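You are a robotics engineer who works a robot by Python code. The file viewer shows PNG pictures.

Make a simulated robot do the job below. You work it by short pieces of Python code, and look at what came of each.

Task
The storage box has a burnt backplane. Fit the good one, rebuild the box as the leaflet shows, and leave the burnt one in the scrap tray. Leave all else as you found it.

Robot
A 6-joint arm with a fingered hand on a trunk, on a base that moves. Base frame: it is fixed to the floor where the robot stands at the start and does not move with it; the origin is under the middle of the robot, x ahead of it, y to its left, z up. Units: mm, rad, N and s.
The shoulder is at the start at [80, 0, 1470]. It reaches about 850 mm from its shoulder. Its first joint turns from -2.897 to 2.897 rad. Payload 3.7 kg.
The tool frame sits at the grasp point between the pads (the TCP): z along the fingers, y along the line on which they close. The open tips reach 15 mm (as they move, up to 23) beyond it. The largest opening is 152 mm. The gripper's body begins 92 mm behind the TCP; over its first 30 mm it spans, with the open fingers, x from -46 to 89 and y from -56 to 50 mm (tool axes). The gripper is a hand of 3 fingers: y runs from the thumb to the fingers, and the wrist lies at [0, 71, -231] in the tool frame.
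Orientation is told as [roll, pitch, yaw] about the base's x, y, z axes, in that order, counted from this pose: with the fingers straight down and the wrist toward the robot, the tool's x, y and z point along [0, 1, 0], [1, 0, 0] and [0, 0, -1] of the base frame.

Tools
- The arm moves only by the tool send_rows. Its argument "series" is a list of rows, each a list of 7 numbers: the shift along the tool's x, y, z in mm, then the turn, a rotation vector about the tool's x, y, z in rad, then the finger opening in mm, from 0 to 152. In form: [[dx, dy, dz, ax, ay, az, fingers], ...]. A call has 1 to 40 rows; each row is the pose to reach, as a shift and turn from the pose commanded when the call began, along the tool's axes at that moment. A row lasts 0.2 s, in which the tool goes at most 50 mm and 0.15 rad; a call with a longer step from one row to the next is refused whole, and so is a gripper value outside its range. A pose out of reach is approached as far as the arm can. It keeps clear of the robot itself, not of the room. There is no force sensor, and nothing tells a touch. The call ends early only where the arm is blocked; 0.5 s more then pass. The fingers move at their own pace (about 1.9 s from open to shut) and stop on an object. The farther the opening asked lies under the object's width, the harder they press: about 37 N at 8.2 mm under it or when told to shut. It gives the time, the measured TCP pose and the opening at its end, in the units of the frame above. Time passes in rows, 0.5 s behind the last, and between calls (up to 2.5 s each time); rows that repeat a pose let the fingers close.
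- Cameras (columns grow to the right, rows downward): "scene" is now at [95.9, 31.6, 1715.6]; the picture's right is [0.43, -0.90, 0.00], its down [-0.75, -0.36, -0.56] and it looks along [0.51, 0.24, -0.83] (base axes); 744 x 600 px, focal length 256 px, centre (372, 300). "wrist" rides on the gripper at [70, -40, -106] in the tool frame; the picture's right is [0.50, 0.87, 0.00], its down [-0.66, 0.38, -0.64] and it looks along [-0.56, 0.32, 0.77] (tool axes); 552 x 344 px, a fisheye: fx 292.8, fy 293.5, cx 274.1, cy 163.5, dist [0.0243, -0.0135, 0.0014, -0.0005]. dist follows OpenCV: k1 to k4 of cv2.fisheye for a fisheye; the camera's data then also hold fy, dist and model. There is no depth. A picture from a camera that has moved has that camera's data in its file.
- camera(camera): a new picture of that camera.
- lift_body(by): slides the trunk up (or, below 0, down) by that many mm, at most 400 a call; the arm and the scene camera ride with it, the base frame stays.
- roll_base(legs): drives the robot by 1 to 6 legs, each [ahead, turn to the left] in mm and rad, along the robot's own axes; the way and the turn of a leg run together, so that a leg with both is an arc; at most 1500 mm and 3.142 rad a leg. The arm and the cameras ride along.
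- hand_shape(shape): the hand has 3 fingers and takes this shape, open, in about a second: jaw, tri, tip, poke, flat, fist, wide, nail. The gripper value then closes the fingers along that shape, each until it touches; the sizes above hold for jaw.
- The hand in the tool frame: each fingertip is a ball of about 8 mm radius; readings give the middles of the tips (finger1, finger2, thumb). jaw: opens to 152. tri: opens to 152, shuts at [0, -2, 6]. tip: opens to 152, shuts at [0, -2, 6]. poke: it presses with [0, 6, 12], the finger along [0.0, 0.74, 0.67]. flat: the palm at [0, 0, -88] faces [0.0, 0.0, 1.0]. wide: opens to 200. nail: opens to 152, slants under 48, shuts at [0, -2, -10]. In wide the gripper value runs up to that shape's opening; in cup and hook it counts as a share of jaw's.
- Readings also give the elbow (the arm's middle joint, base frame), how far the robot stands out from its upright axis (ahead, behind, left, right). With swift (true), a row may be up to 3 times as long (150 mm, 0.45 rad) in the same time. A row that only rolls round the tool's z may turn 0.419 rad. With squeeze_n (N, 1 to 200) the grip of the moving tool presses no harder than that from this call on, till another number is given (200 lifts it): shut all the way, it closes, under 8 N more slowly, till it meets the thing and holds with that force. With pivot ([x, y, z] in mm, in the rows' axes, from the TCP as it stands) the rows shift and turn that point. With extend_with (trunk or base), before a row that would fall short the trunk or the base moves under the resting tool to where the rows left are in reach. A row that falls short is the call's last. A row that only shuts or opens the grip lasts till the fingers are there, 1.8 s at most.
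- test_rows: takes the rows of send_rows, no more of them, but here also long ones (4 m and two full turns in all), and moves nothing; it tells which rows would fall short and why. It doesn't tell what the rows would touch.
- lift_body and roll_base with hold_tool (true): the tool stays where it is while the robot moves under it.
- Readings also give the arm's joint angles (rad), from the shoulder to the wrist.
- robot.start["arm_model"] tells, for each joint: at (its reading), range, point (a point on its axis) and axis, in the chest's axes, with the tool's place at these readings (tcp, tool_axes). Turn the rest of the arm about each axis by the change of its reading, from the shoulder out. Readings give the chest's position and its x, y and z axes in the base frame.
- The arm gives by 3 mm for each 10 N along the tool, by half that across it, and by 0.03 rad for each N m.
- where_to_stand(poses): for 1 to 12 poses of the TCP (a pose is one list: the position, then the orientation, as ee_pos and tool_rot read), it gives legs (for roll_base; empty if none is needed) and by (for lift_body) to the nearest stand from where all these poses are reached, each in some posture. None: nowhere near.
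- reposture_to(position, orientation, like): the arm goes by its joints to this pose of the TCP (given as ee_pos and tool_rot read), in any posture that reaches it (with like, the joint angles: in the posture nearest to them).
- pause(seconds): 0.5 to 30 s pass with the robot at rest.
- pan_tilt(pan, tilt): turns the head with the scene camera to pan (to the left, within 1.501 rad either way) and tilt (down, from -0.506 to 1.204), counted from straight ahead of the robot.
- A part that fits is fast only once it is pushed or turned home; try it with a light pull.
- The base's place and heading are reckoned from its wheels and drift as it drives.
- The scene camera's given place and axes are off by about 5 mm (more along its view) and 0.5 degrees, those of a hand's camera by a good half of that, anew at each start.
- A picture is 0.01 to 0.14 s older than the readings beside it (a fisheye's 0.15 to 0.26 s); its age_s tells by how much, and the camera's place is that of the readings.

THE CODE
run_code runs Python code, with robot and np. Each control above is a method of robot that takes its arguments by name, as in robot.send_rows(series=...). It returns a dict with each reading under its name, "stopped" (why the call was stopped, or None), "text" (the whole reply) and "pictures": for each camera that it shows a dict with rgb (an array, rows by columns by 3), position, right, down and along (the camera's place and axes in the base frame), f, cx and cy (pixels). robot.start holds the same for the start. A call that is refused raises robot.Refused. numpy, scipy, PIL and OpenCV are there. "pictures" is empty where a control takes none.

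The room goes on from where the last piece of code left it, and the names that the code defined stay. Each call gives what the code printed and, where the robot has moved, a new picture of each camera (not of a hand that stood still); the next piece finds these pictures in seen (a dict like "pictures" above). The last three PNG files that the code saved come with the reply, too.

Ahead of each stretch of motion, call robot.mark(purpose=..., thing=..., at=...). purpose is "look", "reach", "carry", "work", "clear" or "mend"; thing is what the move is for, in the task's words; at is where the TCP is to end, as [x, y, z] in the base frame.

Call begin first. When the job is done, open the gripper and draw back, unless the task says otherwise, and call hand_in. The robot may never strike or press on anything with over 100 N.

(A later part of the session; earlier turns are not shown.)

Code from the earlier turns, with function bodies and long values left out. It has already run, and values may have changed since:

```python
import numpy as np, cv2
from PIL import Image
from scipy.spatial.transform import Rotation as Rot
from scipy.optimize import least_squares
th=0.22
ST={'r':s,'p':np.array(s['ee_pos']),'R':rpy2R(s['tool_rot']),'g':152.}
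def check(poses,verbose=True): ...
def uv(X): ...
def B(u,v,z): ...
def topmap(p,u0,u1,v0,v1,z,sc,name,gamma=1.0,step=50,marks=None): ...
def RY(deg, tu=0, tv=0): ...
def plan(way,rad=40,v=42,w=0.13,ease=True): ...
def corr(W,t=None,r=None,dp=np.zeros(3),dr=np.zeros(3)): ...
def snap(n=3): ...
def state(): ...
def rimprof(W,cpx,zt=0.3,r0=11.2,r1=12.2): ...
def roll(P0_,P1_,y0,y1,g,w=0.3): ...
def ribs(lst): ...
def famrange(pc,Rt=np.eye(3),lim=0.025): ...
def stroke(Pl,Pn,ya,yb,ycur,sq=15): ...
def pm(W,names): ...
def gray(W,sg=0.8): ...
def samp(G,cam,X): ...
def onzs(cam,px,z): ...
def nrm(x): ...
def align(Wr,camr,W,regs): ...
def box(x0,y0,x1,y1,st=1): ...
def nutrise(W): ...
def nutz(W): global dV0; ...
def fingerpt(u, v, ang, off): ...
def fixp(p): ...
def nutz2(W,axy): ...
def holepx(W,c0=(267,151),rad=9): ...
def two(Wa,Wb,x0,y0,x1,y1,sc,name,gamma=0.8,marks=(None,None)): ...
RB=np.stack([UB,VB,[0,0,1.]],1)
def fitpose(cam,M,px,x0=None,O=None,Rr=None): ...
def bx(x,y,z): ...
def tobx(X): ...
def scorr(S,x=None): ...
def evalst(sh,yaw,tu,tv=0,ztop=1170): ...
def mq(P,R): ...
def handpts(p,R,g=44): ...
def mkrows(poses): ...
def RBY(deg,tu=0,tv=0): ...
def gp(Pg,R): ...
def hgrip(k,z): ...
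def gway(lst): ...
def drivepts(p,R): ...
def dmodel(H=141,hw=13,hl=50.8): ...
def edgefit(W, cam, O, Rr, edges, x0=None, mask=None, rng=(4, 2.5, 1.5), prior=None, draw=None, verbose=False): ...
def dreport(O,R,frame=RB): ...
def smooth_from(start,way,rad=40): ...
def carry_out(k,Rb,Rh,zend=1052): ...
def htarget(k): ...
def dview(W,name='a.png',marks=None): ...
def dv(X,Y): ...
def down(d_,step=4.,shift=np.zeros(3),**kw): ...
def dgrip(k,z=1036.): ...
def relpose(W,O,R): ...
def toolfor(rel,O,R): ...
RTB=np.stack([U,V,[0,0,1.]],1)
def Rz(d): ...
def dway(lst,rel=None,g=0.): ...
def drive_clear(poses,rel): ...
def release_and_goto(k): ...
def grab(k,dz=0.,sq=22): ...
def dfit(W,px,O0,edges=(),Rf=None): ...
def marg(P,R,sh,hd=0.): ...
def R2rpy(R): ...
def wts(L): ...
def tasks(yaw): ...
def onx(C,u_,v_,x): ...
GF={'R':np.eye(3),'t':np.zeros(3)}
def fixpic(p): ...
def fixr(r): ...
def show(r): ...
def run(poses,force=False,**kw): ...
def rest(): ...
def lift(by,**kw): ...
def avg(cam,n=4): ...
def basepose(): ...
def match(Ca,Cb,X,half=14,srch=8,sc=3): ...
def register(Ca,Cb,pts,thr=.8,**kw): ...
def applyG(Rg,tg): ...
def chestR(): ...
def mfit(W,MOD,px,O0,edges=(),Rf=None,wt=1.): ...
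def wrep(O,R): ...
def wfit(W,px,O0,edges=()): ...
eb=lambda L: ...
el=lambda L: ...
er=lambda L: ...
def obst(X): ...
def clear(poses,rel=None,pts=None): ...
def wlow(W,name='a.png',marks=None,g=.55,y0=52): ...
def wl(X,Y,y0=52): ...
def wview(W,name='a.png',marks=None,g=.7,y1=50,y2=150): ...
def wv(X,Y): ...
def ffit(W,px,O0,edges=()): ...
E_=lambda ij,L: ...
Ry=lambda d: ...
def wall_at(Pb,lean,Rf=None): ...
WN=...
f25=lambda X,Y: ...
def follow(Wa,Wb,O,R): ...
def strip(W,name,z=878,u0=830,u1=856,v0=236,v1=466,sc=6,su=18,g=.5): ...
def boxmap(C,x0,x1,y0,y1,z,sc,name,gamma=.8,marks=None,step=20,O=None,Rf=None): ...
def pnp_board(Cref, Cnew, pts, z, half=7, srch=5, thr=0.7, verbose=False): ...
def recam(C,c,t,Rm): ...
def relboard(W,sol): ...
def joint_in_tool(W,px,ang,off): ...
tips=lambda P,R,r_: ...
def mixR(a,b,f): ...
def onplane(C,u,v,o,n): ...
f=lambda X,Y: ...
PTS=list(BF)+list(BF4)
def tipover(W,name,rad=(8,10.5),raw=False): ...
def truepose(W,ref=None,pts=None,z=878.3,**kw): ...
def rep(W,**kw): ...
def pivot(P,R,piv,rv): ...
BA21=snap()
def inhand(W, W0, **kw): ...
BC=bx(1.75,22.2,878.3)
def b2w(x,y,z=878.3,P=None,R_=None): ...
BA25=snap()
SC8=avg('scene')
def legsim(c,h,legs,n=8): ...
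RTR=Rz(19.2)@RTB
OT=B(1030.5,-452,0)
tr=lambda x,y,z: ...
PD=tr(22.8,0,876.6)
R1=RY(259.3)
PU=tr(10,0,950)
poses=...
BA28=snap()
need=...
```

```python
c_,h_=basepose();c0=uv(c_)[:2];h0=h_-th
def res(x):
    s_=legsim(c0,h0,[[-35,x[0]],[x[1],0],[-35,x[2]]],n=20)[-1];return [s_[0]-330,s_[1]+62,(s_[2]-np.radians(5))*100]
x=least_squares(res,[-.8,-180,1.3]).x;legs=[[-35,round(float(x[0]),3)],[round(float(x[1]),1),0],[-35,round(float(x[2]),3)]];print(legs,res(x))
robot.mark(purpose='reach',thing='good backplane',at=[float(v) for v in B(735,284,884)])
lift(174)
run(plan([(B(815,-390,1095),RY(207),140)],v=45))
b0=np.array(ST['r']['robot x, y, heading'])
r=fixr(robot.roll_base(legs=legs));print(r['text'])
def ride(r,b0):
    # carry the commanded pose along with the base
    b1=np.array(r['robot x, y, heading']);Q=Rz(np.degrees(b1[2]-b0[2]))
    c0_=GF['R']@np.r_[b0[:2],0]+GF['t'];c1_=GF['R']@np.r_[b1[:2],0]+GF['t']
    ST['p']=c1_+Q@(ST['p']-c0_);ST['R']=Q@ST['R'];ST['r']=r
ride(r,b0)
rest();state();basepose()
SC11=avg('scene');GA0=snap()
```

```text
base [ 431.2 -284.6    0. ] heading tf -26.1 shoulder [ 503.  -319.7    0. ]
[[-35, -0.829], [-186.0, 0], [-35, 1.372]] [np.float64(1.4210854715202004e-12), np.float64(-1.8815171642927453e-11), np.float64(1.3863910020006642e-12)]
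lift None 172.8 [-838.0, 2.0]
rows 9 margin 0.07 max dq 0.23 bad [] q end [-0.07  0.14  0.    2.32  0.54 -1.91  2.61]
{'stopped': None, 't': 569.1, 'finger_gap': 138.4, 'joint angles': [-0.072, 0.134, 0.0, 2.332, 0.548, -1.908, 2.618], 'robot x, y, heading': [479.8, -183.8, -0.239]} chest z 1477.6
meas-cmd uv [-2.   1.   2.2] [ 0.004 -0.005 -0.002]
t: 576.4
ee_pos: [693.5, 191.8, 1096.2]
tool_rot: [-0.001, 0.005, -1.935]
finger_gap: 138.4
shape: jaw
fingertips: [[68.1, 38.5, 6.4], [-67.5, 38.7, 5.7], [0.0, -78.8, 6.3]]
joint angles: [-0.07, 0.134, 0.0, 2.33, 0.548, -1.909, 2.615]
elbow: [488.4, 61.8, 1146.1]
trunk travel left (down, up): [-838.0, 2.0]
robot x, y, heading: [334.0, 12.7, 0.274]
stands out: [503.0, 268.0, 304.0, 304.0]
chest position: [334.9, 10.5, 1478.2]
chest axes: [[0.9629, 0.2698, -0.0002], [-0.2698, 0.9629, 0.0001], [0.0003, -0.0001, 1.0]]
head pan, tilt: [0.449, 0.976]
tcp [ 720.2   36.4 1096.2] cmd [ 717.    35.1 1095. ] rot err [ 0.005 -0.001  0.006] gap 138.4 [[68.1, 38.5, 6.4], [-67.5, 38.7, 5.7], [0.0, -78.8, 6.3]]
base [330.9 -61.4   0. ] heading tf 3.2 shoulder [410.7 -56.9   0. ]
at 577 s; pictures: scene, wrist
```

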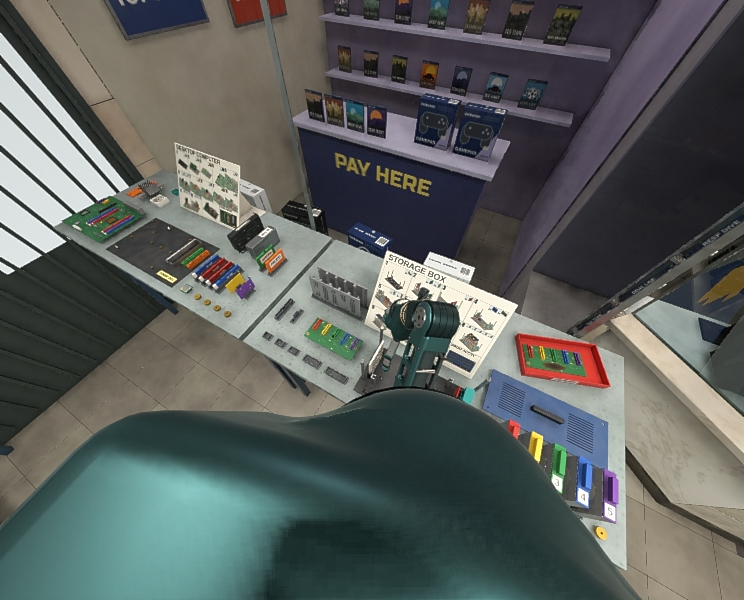

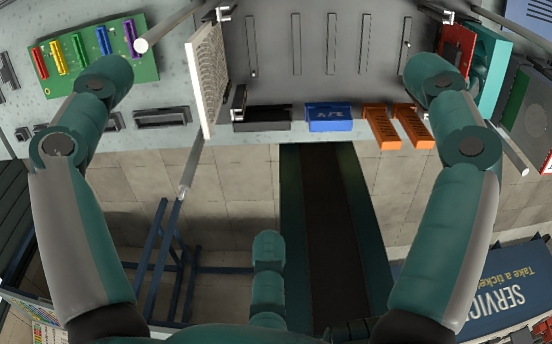

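```python
Ca,Cb=scorr(SC8),scorr(SC11)
pts=[B(1145,-560,891),B(1000,-604,891),B(812,-470,895),B(860,-590,875),B(850,-530,875),B(730,245,880),B(730,325,880),B(690,200,877),B(700,470,865),B(715,425,865),B(600,240,868),B(600,380,868),B(600,440,868),B(650,700,865),B(870,470,900)]
Rg,tg=register(Ca,Cb,pts,thr=.8,half=25,srch=20)
Cw=corr(GA0)
a=boxmap(Cw,-110,70,-130,160,876.5,4,None,step=10,marks=[(-28.5,111.5),(7.5,-70.8)])
b=boxmap(corr(BA25),-110,70,-130,160,876.5,4,None,step=10,marks=[(-28.5,111.5),(7.5,-70.8)])
Image.fromarray(np.vstack([a,b])).save('a.png')
```

```text
[1145. -560.  891.] [-0.2 -0.1] 0.94
[1000. -604.  891.] [ 0.6 -0.5] 0.99
[ 812. -470.  895.] [ 1. -0.] 0.98
[ 860. -590.  875.] [ 1.1 -0.5] 0.79
[ 850. -530.  875.] [ 1.4 -4.2] 0.89
[730. 245. 880.] [ 0.1 -0.8] 0.79
[730. 325. 880.] [ 2.2 -0.5] 0.93
[690. 200. 877.] [ 0.6 -1. ] 0.85
[700. 470. 865.] [ 1.  -0.9] 0.97
[715. 425. 865.] [ 1.5 -0.6] 0.97
[600. 240. 868.] [ 1.3 -0.9] 0.95
[600. 380. 868.] [ 1.1 -0.6] 0.97
[600. 440. 868.] [ 1.2 -0.6] 0.97
[650. 700. 865.] [ 0.6 -0.8] 0.88
[870. 470. 900.] [5.6 3.4] 0.92
correction at [767.7 113.7 877.5] uv [-1.1  0.6] deg 0.01 rms 1.43
at 577 s; pictures: a.png
```

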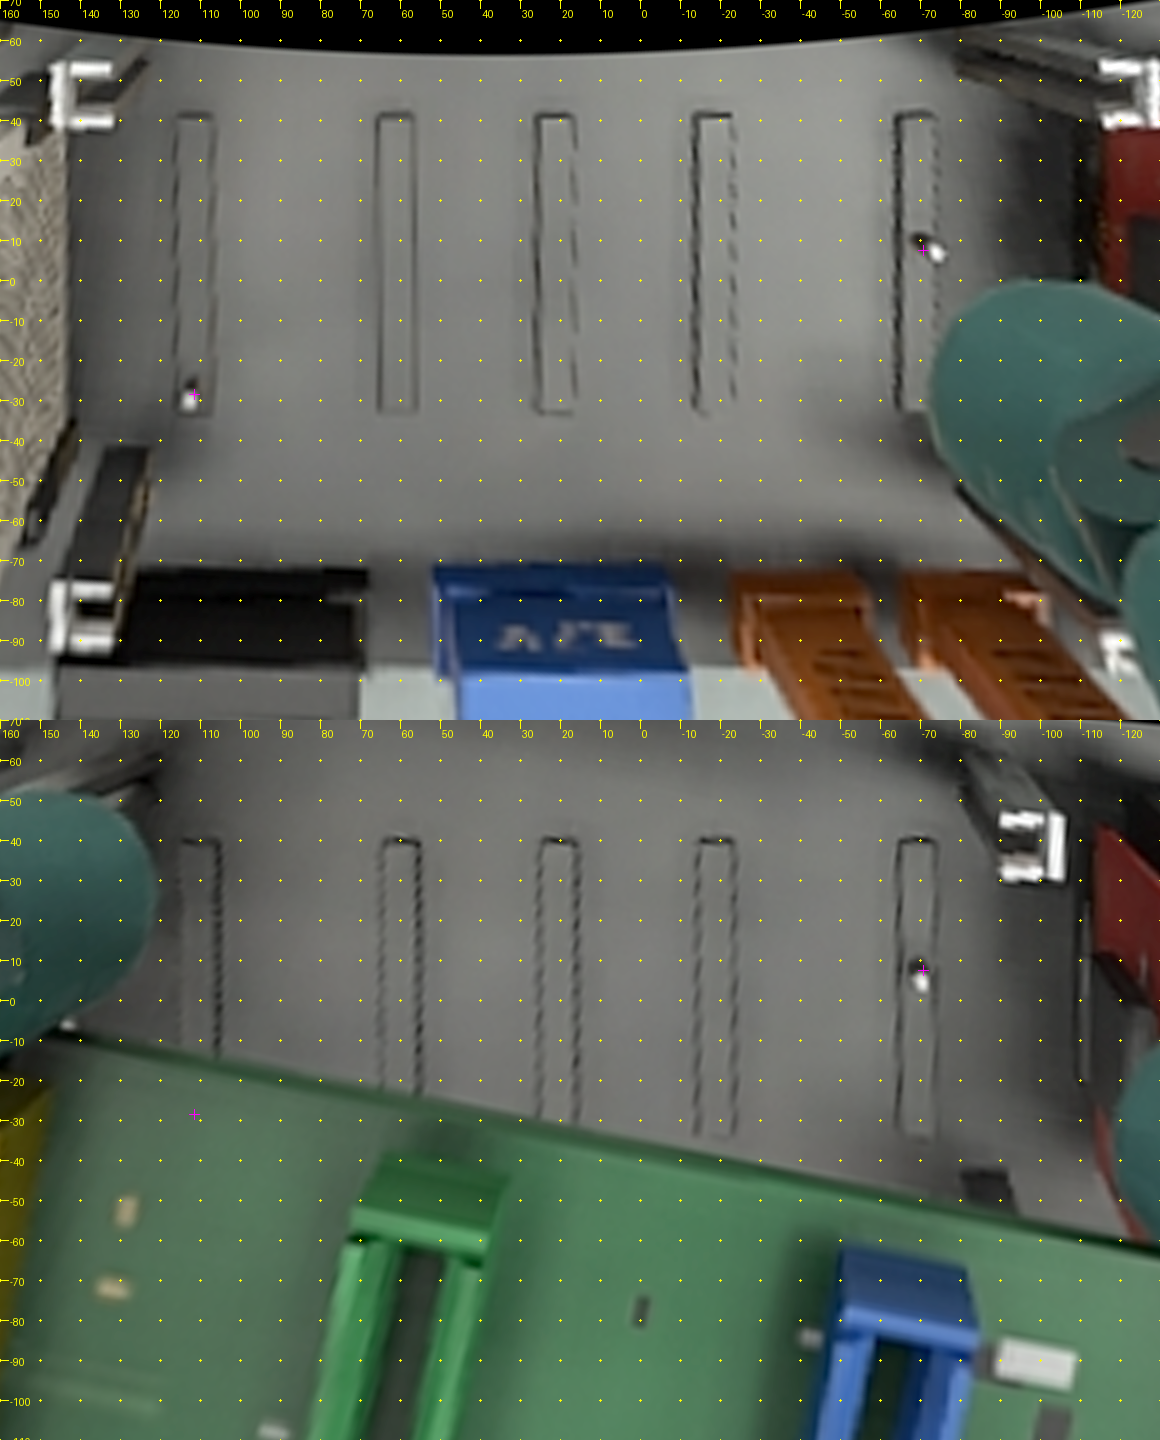

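```python
applyG(Rg,tg)
GA0=snap();SC11=avg('scene')
a=topmap(corr(GA0),640,800,160,410,877,4,None,step=20);b=topmap(scorr(SC11),640,800,160,410,877,4,None,step=20)
Image.fromarray(np.vstack([a,b])).save('a.png')
Image.fromarray(topmap(corr(WN),640,860,160,470,877,4,None,step=20)).save('b.png')
```

```text
at 577 s; pictures: a.png, b.png
```

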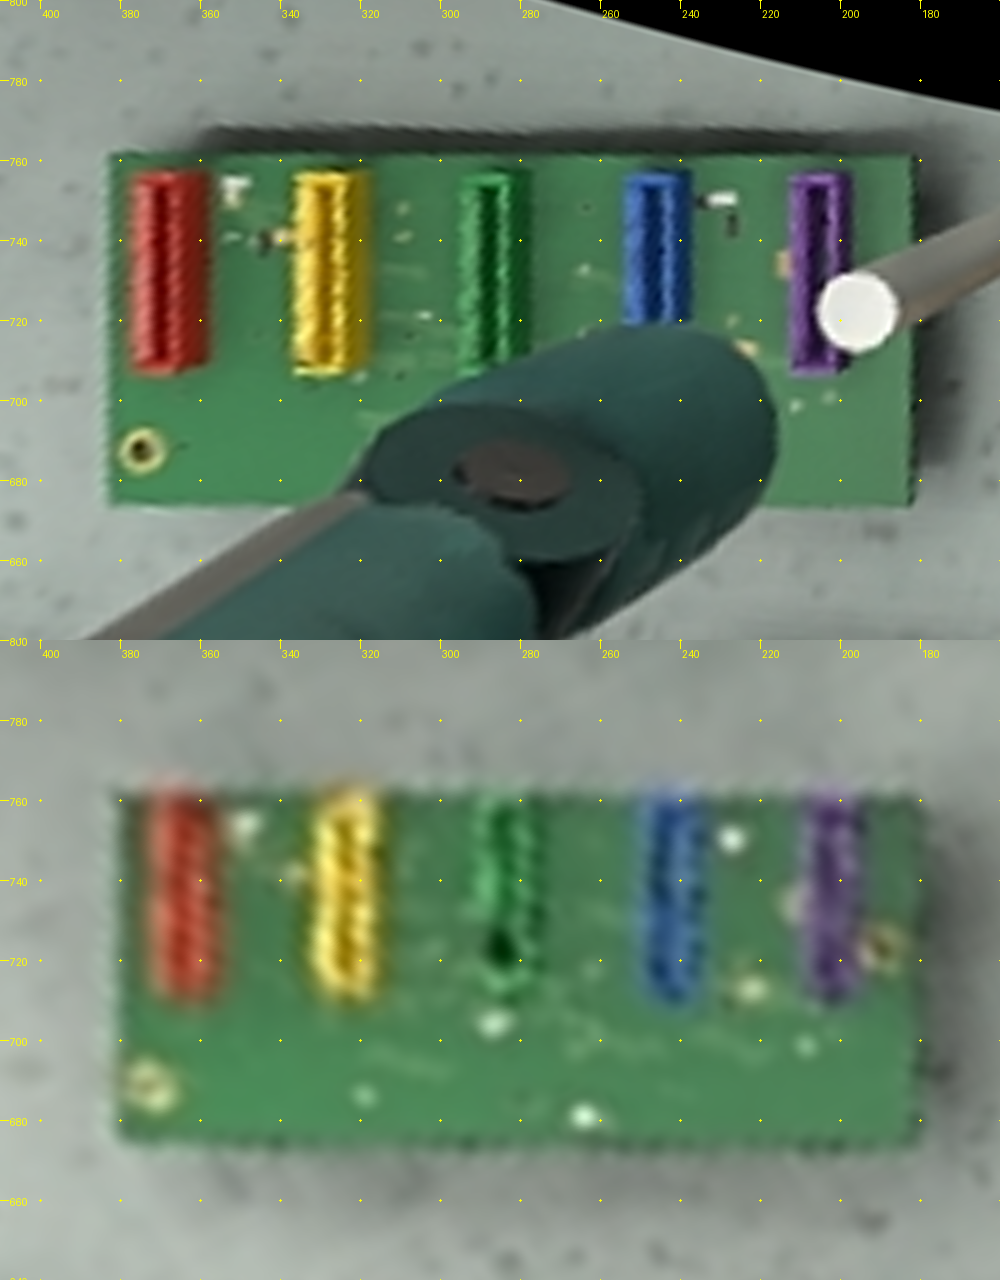

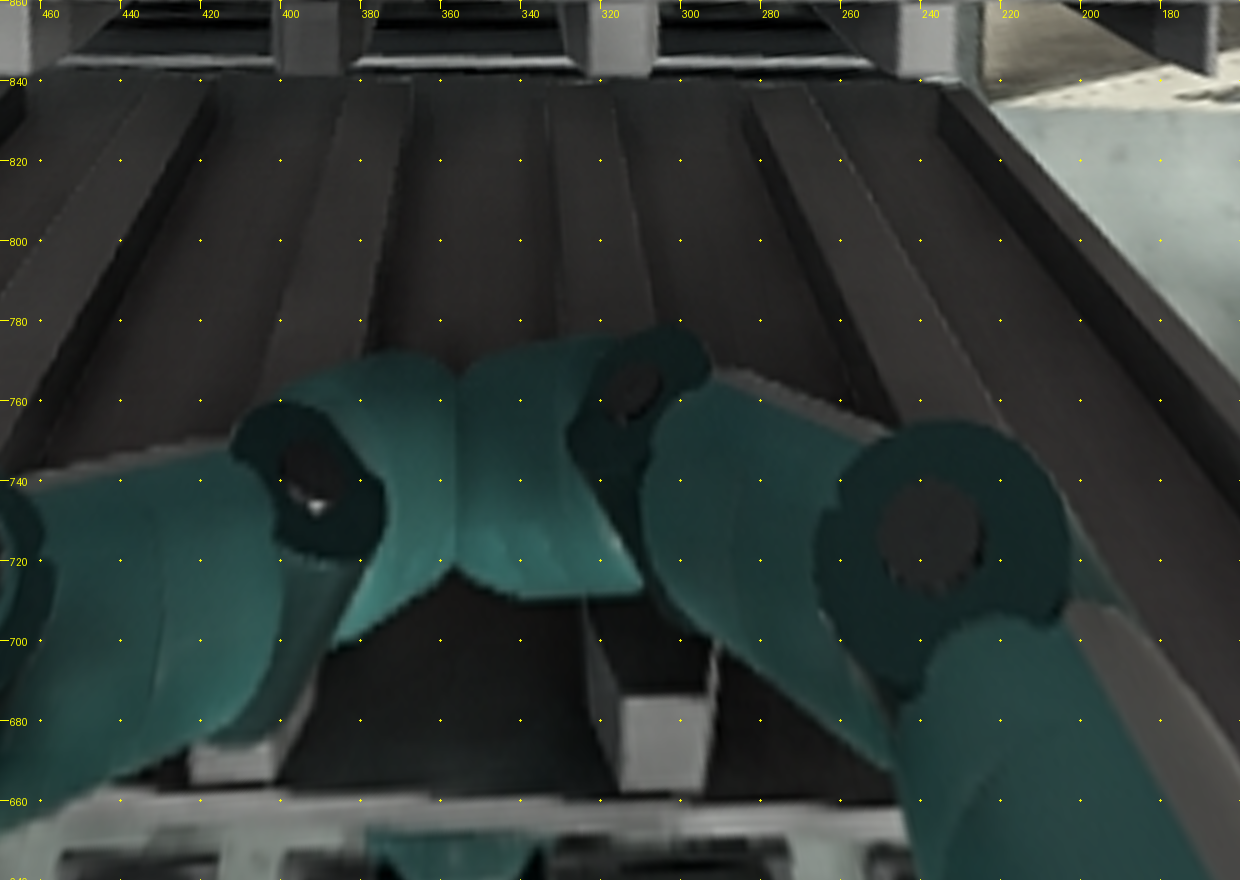

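```python
PHv=B(735.3,270,925);Rg_=RY(240)
poses=plan([(B(728,235,1090),Rg_,140),(B(735.3,270,1020),Rg_,140),(PHv,Rg_,140)],rad=[45,40],v=45)
print([uv(p_[0]).tolist() for p_ in poses])
robot.mark(purpose='reach',thing='good backplane',at=[float(v) for v in B(735.3,270,881)])
run(poses)
rest();state()
GA1=snap()
def shifted(W,Cn,Rn):
    # the picture as if the board with centre Cn and axes Rn were the seated one
    Q=RB@Rn.T;w=dict(W);w['position']=BC+Q@(W['position']-Cn)
    for k_ in ('right','down','along'): w[k_]=Q@W[k_]
    w['cmd']=(BC+Q@(W['cmd'][0]-Cn),Q@W['cmd'][1]);rd=dict(W['read']);rd['ee_pos']=BC+Q@(np.array(rd['ee_pos'])-Cn);w['read']=rd;return w
PTG=[X for X in PTS if not (-32<tobx(X)[0]<-8 and -20<tobx(X)[1]<72)]
GC0=B(717.7,282,877)
P_,R_,Cr=rep(shifted(GA1,GC0,RTB),pts=PTG,srch=8)
Image.fromarray(GA1['rgb']).resize((1380,860),Image.BICUBIC).save('w.png')
```

```text
[[716.7, 49.6, 1094.7], [718.5, 79.2, 1093.9], [720.9, 118.6, 1092.9], [723.3, 158.1, 1091.9], [725.7, 197.6, 1090.7], [728.9, 234.2, 1077.4], [732.5, 256.7, 1045.8], [734.8, 267.8, 1008.0], [735.3, 270.0, 968.5], [735.3, 270.0, 938.8], [735.3, 270.0, 925.0]]
rows 11 margin 0.118 max dq 0.15 bad [] q end [-0.69  0.29  0.    1.4   0.23 -1.02  2.79]
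{'stopped': None, 't': 579.5, 'finger_gap': 138.3, 'joint angles': [-0.686, 0.29, 0.0, 1.403, 0.236, -1.025, 2.78], 'robot x, y, heading': [334.0, 12.7, 0.272]} chest z 1478.2
meas-cmd uv [1.1 3.6 2.5] [0.008 0.004 0.008]
tcp [736.4 273.4 927.7] cmd [735.3 270.  925. ] rot err [0.009 0.    0.004] gap 138.3 [[68.1, 38.5, 6.4], [-67.5, 38.7, 5.7], [0.0, -78.8, 6.3]]
25 shift [-0.51 -0.13  0.26] rot deg [-0.17 -0.45 -0.34] rms 0.18 at [  9.1  13.1 878.3]
cmd [ 19.3  10.2 926.3] true-cmd [2.2 3.7 2.9] meas-cmd [1.1 3.4 2.7] rot [0.011 0.003 0.008]
     tips [[61.8, -53.1, 921.9], [-56.2, 13.6, 923.8], [60.4, 82.5, 923.6]]
at 580 s; pictures: scene, wrist, w.png
```

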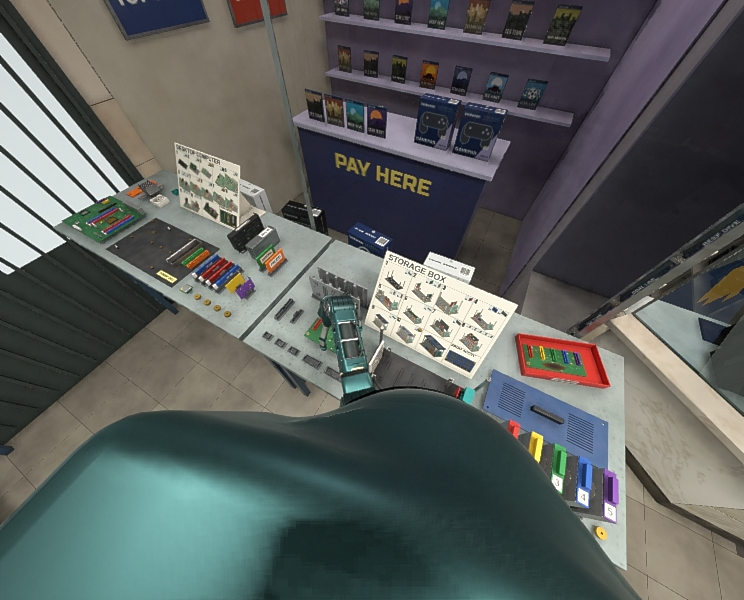

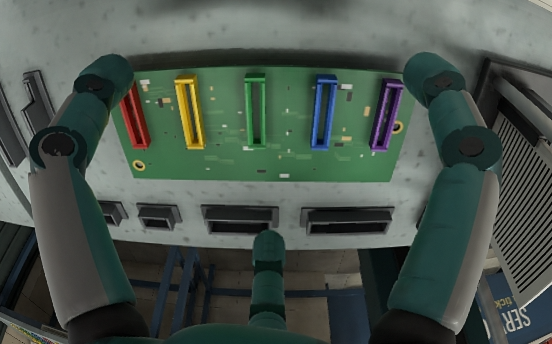

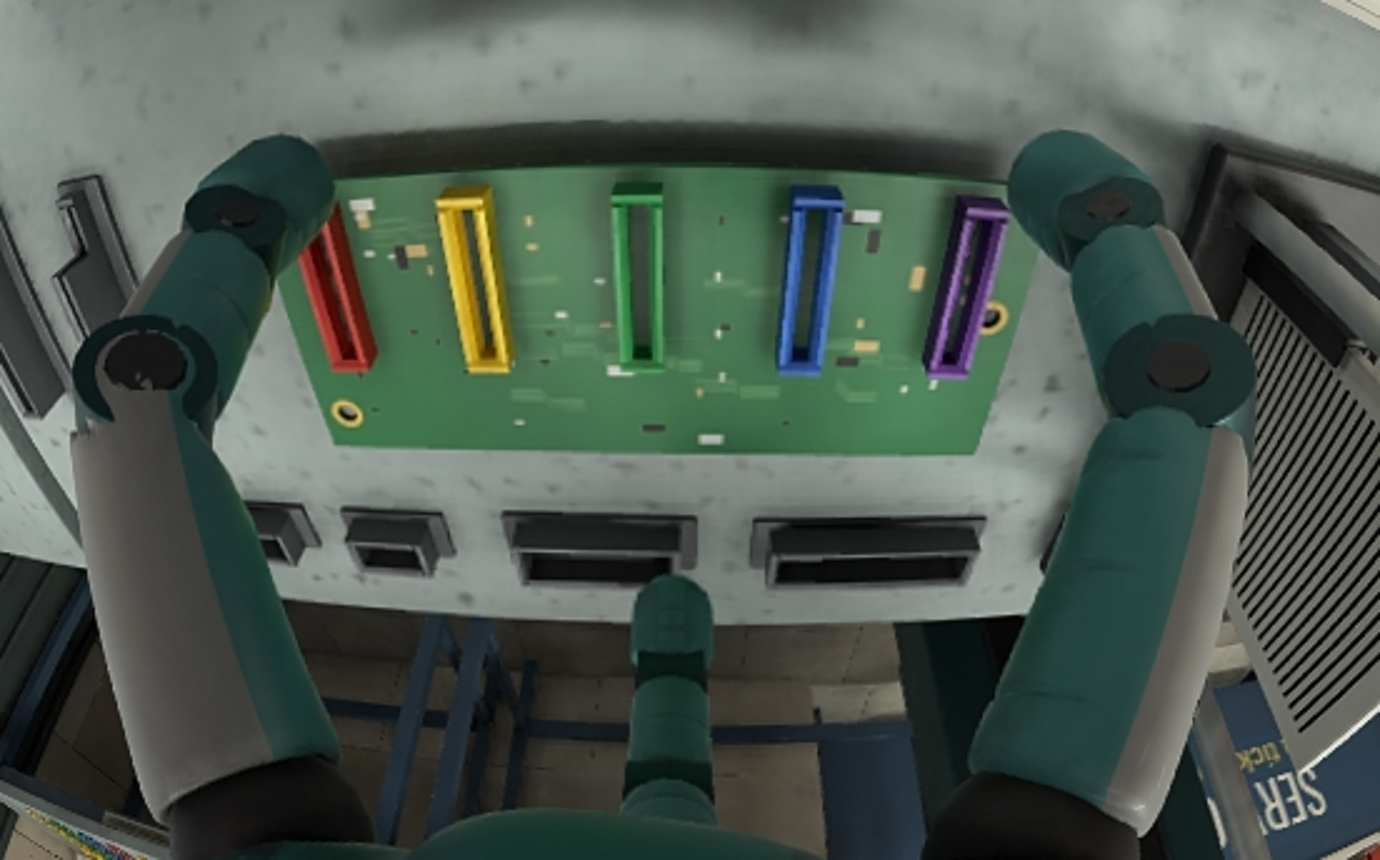

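```python
def rebase(dp,dr):
    ST['p']=ST['p']+dp;ST['R']=Rot.from_rotvec(dr).as_matrix()@ST['R']
rebase(B(1.1,3.4,2.4),np.array([.008,.002,.006]))
Q=RTB@RB.T
dP=Q@(bx(19.35,10.2,881.5)-P_);dR=Q@RBY(240)@R_.T@Q.T
PG=ST['p']+dP;RG=dR@ST['R'];print(uv(PG),Rot.from_matrix(RG@RY(240).T).as_rotvec().round(3))
p0,Ra=ST['p'].copy(),ST['R'].copy()
poses=[(np.r_[(p0+(PG-p0)*f_)[:2],PG[2]+z],mixR(Ra,RG,f_),140) for z,f_ in zip([42,30,18,8,2,0],[.3,.8,1,1,1,1])]
run(poses)
rest();state()
GA2=snap();P_,R_,Cr=rep(shifted(GA2,GC0,RTB),pts=PTG,srch=8)
Image.fromarray(GA2['rgb']).resize((1380,860),Image.BICUBIC).save('w.png')
```

```text
[734.2 269.7 879.7] [-0.002 -0.003 -0.002]
rows 6 margin 0.224 max dq 0.05 bad [] q end [-0.69  0.3   0.    1.2   0.25 -0.84  2.74]
{'stopped': None, 't': 581.5, 'finger_gap': 138.3, 'joint angles': [-0.688, 0.293, 0.0, 1.216, 0.244, -0.85, 2.742], 'robot x, y, heading': [334.0, 12.7, 0.272]} chest z 1478.2
meas-cmd uv [ 0.1 -1.5 -1.2] [-0.003 -0.005 -0.002]
tcp [734.3 268.2 878.7] cmd [734.2 269.7 879.7] rot err [-0.001 -0.006 -0.002] gap 138.3 [[68.1, 38.5, 6.4], [-67.5, 38.7, 5.7], [0.0, -78.8, 6.3]]
20 shift [-1.06  0.17  1.3 ] rot deg [-0.04 -0.18 -0.31] rms 0.17 at [  9.    7.4 878.3]
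cmd [ 18.2   9.9 881. ] true-cmd [ 1.9 -1.   0. ] meas-cmd [ 0.2 -1.5 -1. ] rot [-0.001 -0.003  0.002]
     tips [[59.9, -58.5, 875.1], [-57.7, 9.1, 874.9], [59.5, 77.1, 874.7]]
at 582 s; pictures: scene, wrist, w.png
```

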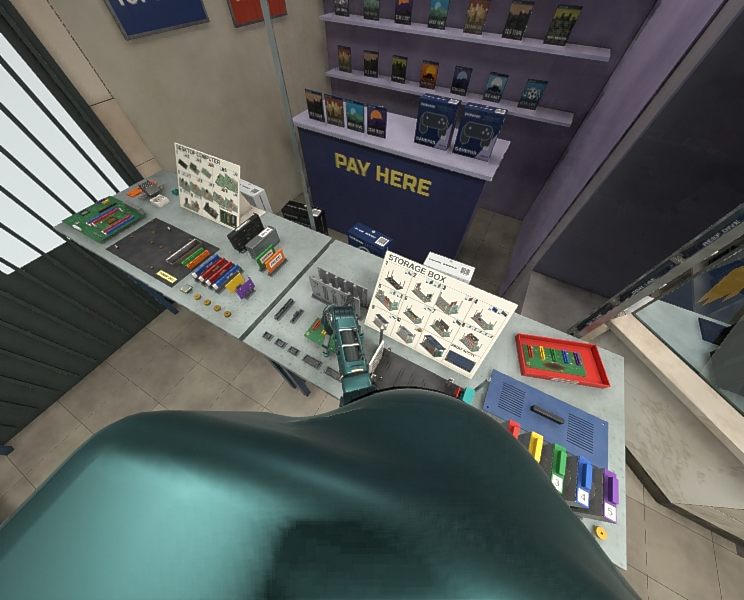

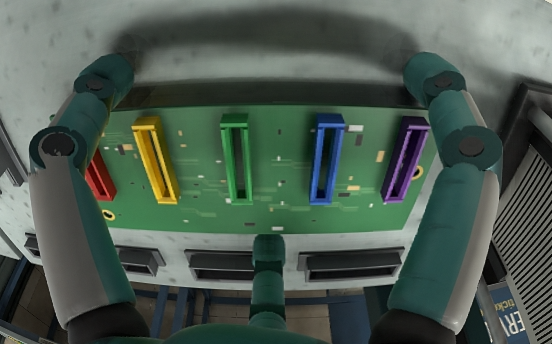

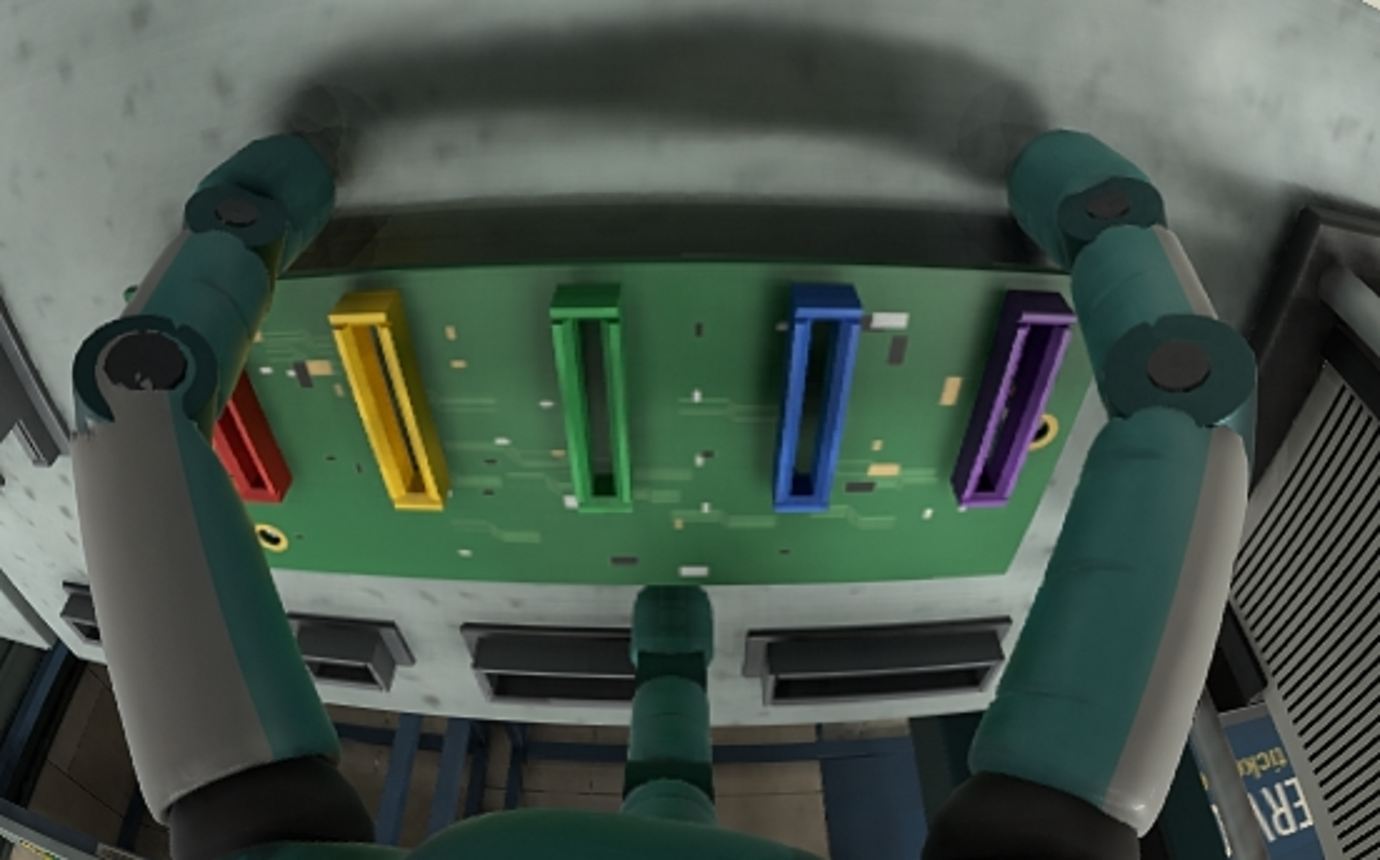

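```python
P1,R1=ST['p']+[0,0,.3],ST['R'].copy()
run([(P1,R1,112),(P1,R1,112),(P1,R1,112)],squeeze_n=7)
robot.mark(purpose='carry',thing='good backplane',at=[float(v) for v in bx(19,10,888)])
run([(P1+[0,0,z],R1,112) for z in (2,7,15,24,30)])
rest();state()
GA3=snap();Pb,Rb,_=inhand(GA3,BA21,pts=PTG,srch=12)
Image.fromarray(GA3['rgb']).resize((1380,860),Image.BICUBIC).save('w.png')
```

```text
rows 3 margin 0.261 max dq 0.01 bad [] q end [-0.69  0.3   0.    1.21  0.25 -0.85  2.74]
{'stopped': None, 't': 583.7, 'finger_gap': 111.2, 'joint angles': [-0.689, 0.29, 0.0, 1.222, 0.244, -0.85, 2.742], 'robot x, y, heading': [334.0, 12.7, 0.272]} chest z 1478.2
meas-cmd uv [-0.1 -2.4  0.5] [-0.001 -0.006 -0.002]
rows 5 margin 0.224 max dq 0.04 bad [] q end [-0.69  0.29  0.    1.34  0.23 -0.96  2.78]
{'stopped': None, 't': 585.2, 'finger_gap': 112.6, 'joint angles': [-0.689, 0.278, 0.0, 1.356, 0.222, -0.969, 2.779], 'robot x, y, heading': [334.0, 12.7, 0.272]} chest z 1478.2
meas-cmd uv [ 0.2 -2.   0. ] [-0.003 -0.004  0.   ]
tcp [734.5 267.9 910. ] cmd [734.2 269.7 910. ] rot err [-0.003 -0.004  0.   ] gap 112.7 [[52.4, 30.7, 5.9], [-58.5, 32.5, 6.1], [-0.1, -66.0, 7.5]]
11 shift [-0.56 -1.22  7.46] rot deg [-1.05  0.9  -3.1 ] rms 0.4 at [ 17.9  24.2 878.3]
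cmd [ 16.    6.7 886.9] true-cmd [ 3.   1.2 -7.1] meas-cmd [-0.  -0.1  0.9] rot [ 0.022 -0.018  0.054]
     tips [[50.2, -44.2, 874.0], [-47.8, 7.8, 872.5], [51.0, 65.9, 873.4]]
at 586 s; pictures: scene, wrist, w.png
```

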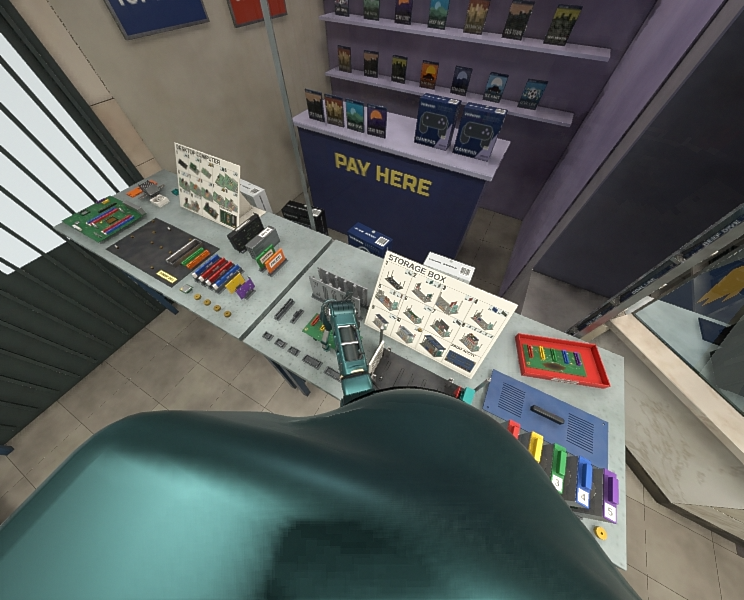

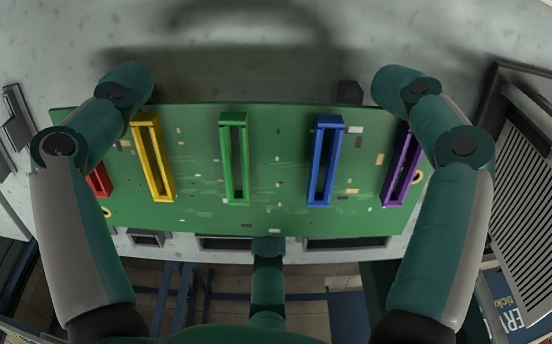

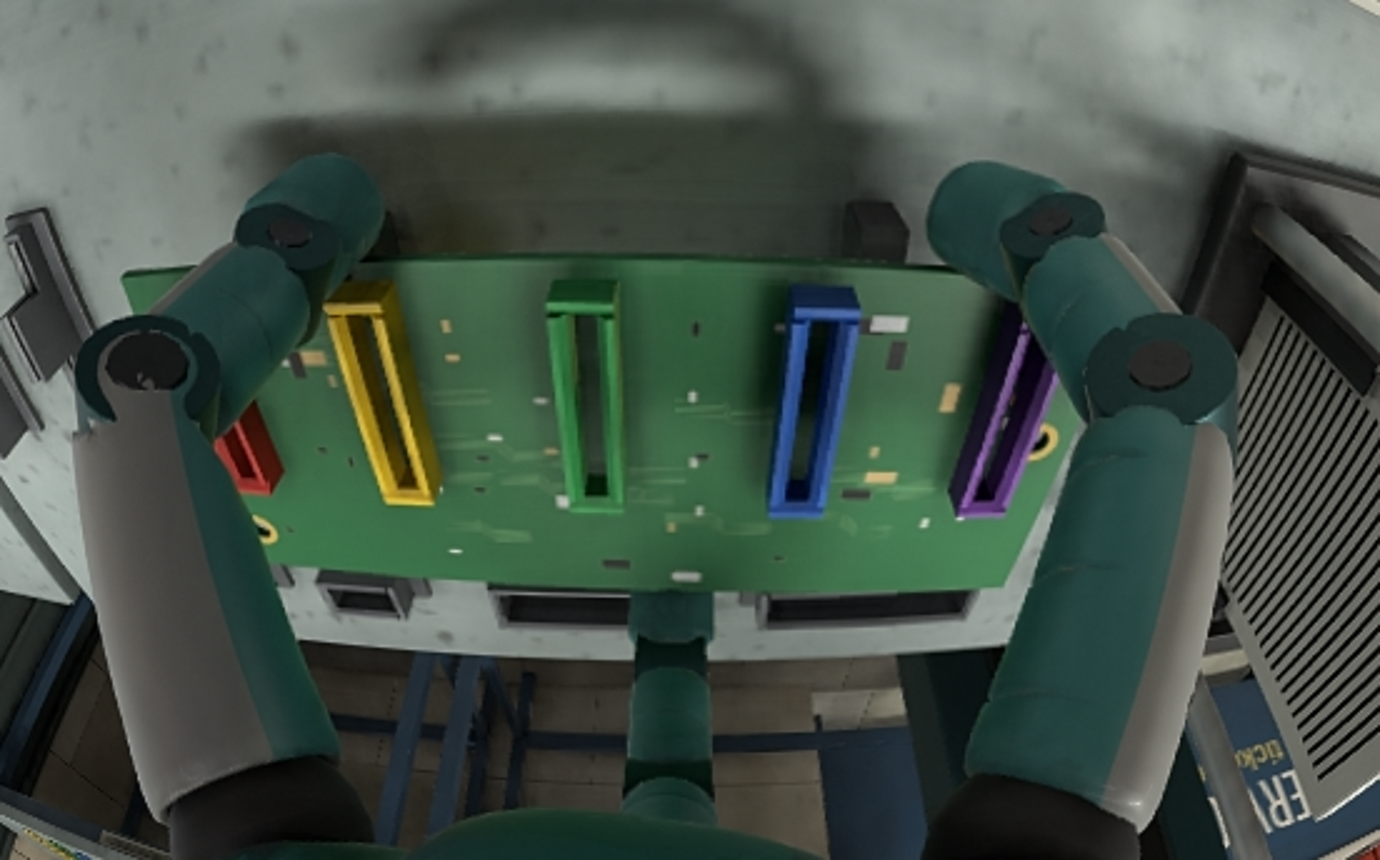

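```python
CG2=rep(shifted(GA2,GC0,RTB),pts=PTG,srch=8)[2]
PTG2=PTG+[bx(x,y,878.3) for x,y in [(-31,40),(-36,18),(-36,4),(-30,53),(-22,45),(-10,30),(-12,1),(-17,7),(-20,-35),(-29,-17),(-14,-55)]]
WREF=shifted(GA2,GC0,RTB)
def held(W):
    w=dict(W)
    for k_ in ('position','right','down','along','cmd','read'): w[k_]=WREF[k_]
    P_,R_,_=truepose(w,ref=CG2,pts=PTG2,thr=.8,srch=9)
    print('  tips in board frame',[tobx(P_+R_@np.array(t_)).tolist() for t_ in W['tips']]);return P_,R_
Pb,Rb=held(GA3);print(tobx(Pb),np.degrees(RB.T@Rot.from_matrix(Rb@RBY(240).T).as_rotvec()).round(2))
# with the board at its seat the tool stands at Pb,Rb
way=[(B(734,270,1040),ST['R'],112),(B(738,235,1082),RY(239),112),(bx(36,40,1082),RBY(236),112),(np.r_[(Pb+RB@np.array([8,0,0]))[:2],1030],Rz(-2)@Rb,112),(np.r_[Pb[:2],990],Rb,112),(np.r_[Pb[:2],950],Rb,112)]
poses=plan(way,rad=[40,30,35,20,15],v=42)
def corners(P,R_): return np.array([P+R_@Rb.T@(bx(x,y,876.7)-Pb) for x in (-42.5,45.9) for y in (-77.8,122.2)])
for p_,R_,g_ in poses:
    c_=np.array([tobx(x) for x in corners(p_,R_)]);print(tobx(p_),'y',c_[:,1].min(),c_[:,1].max(),'x',c_[:,0].min(),c_[:,0].max(),'z',c_[:,2].min())
check(poses)
```

```text
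20 shift [-1.06  0.17  1.3 ] rot deg [-0.04 -0.18 -0.31] rms 0.17 at [  9.    7.4 878.3]
cmd [ 18.2   9.9 881. ] true-cmd [ 1.9 -1.   0. ] meas-cmd [ 0.2 -1.5 -1. ] rot [-0.001 -0.003  0.002]
     tips [[59.9, -58.5, 875.1], [-57.7, 9.1, 874.9], [59.5, 77.1, 874.7]]
32 shift [-0.11  1.37  2.92] rot deg [-1.04  0.73 -1.35] rms 0.15 at [  0.2   3.5 878.3]
  tips in board frame [[50.2, -44.1, 873.8], [-47.7, 8.0, 872.2], [51.1, 65.9, 873.7]]
[ 19.    8.1 879.7] [ 0.79 -1.23  1.04]
[ 33.2 319.5 923.8] y 233.2 434.6 x -29.8 61.7 z 918.3
[ 33.1 319.6 953.3] y 233.3 434.6 x -29.8 61.7 z 947.9
[ 33.1 319.7 992.7] y 233.4 434.7 x -29.9 61.7 z 987.2
[  33.4  316.3 1031.8] y 229.9 431.4 x -29.6 62.2 z 1026.4
[  35.6  297.7 1065.9] y 211.2 413.4 x -28.2 65.2 z 1060.5
[  37.   262.5 1081.6] y 175.7 378.8 x -27.6 67.9 z 1076.4
[  36.9  223.2 1082. ] y 136.1 339.9 x -28.5 68.8 z 1076.8
[  36.7  183.8 1082. ] y 96.6 301.1 x -29.5 69.6 z 1076.8
[  36.5  144.4 1082. ] y 57.0 262.2 x -30.4 70.5 z 1076.8
[  36.3  105.  1082. ] y 17.4 223.3 x -31.4 71.3 z 1076.8
[  36.    65.7 1081.4] y -22.1 184.4 x -32.3 72.0 z 1076.3
[  33.1   30.9 1065.1] y -56.6 149.1 x -34.4 67.8 z 1060.6
[  27.2   11.4 1031.7] y -75.4 127.7 x -37.5 58.3 z 1028.4
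[ 20.2   8.1 993.3] y -77.9 122.5 x -41.8 47.6 z 990.2
[ 19.    8.1 963.8] y -77.8 122.2 x -42.5 45.9 z 960.7
[ 19.    8.1 950. ] y -77.8 122.2 x -42.5 45.9 z 947.0
rows 16 margin 0.128 max dq 0.16 bad [] q end [ 0.23 -0.06  0.    1.93  0.67 -1.58  2.01]
at 586 s; pictures: none, as the robot has not moved
```

```python
run(poses)
rest();state()
GA4=snap();Pb,Rb=held(GA4)
Image.fromarray(GA4['rgb']).resize((1380,860),Image.BICUBIC).save('w.png')
```

```text
rows 16 margin 0.128 max dq 0.16 bad [] q end [ 0.23 -0.06  0.    1.93  0.67 -1.58  2.01]
{'stopped': None, 't': 589.4, 'finger_gap': 111.5, 'joint angles': [0.244, -0.058, 0.0, 1.937, 0.665, -1.592, 2.005], 'robot x, y, heading': [334.0, 12.7, 0.272]} chest z 1478.2
meas-cmd uv [ 1.3 -4.1  0.6] [-0.006  0.002 -0.002]
tcp [719.8 -45.5 950.9] cmd [718.6 -41.7 950. ] rot err [-0.006  0.002 -0.004] gap 113.6 [[53.5, 30.9, 7.4], [-57.6, 33.5, 6.5], [0.1, -68.2, 6.1]]
25 shift [-0.11  1.66  4.08] rot deg [-2.2   2.07 -1.65] rms 0.54 at [  2.5   8.5 878.3]
  tips in board frame [[51.6, -44.7, 871.1], [-47.1, 6.3, 869.3], [52.2, 67.7, 876.3]]
at 590 s; pictures: scene, wrist, w.png
```

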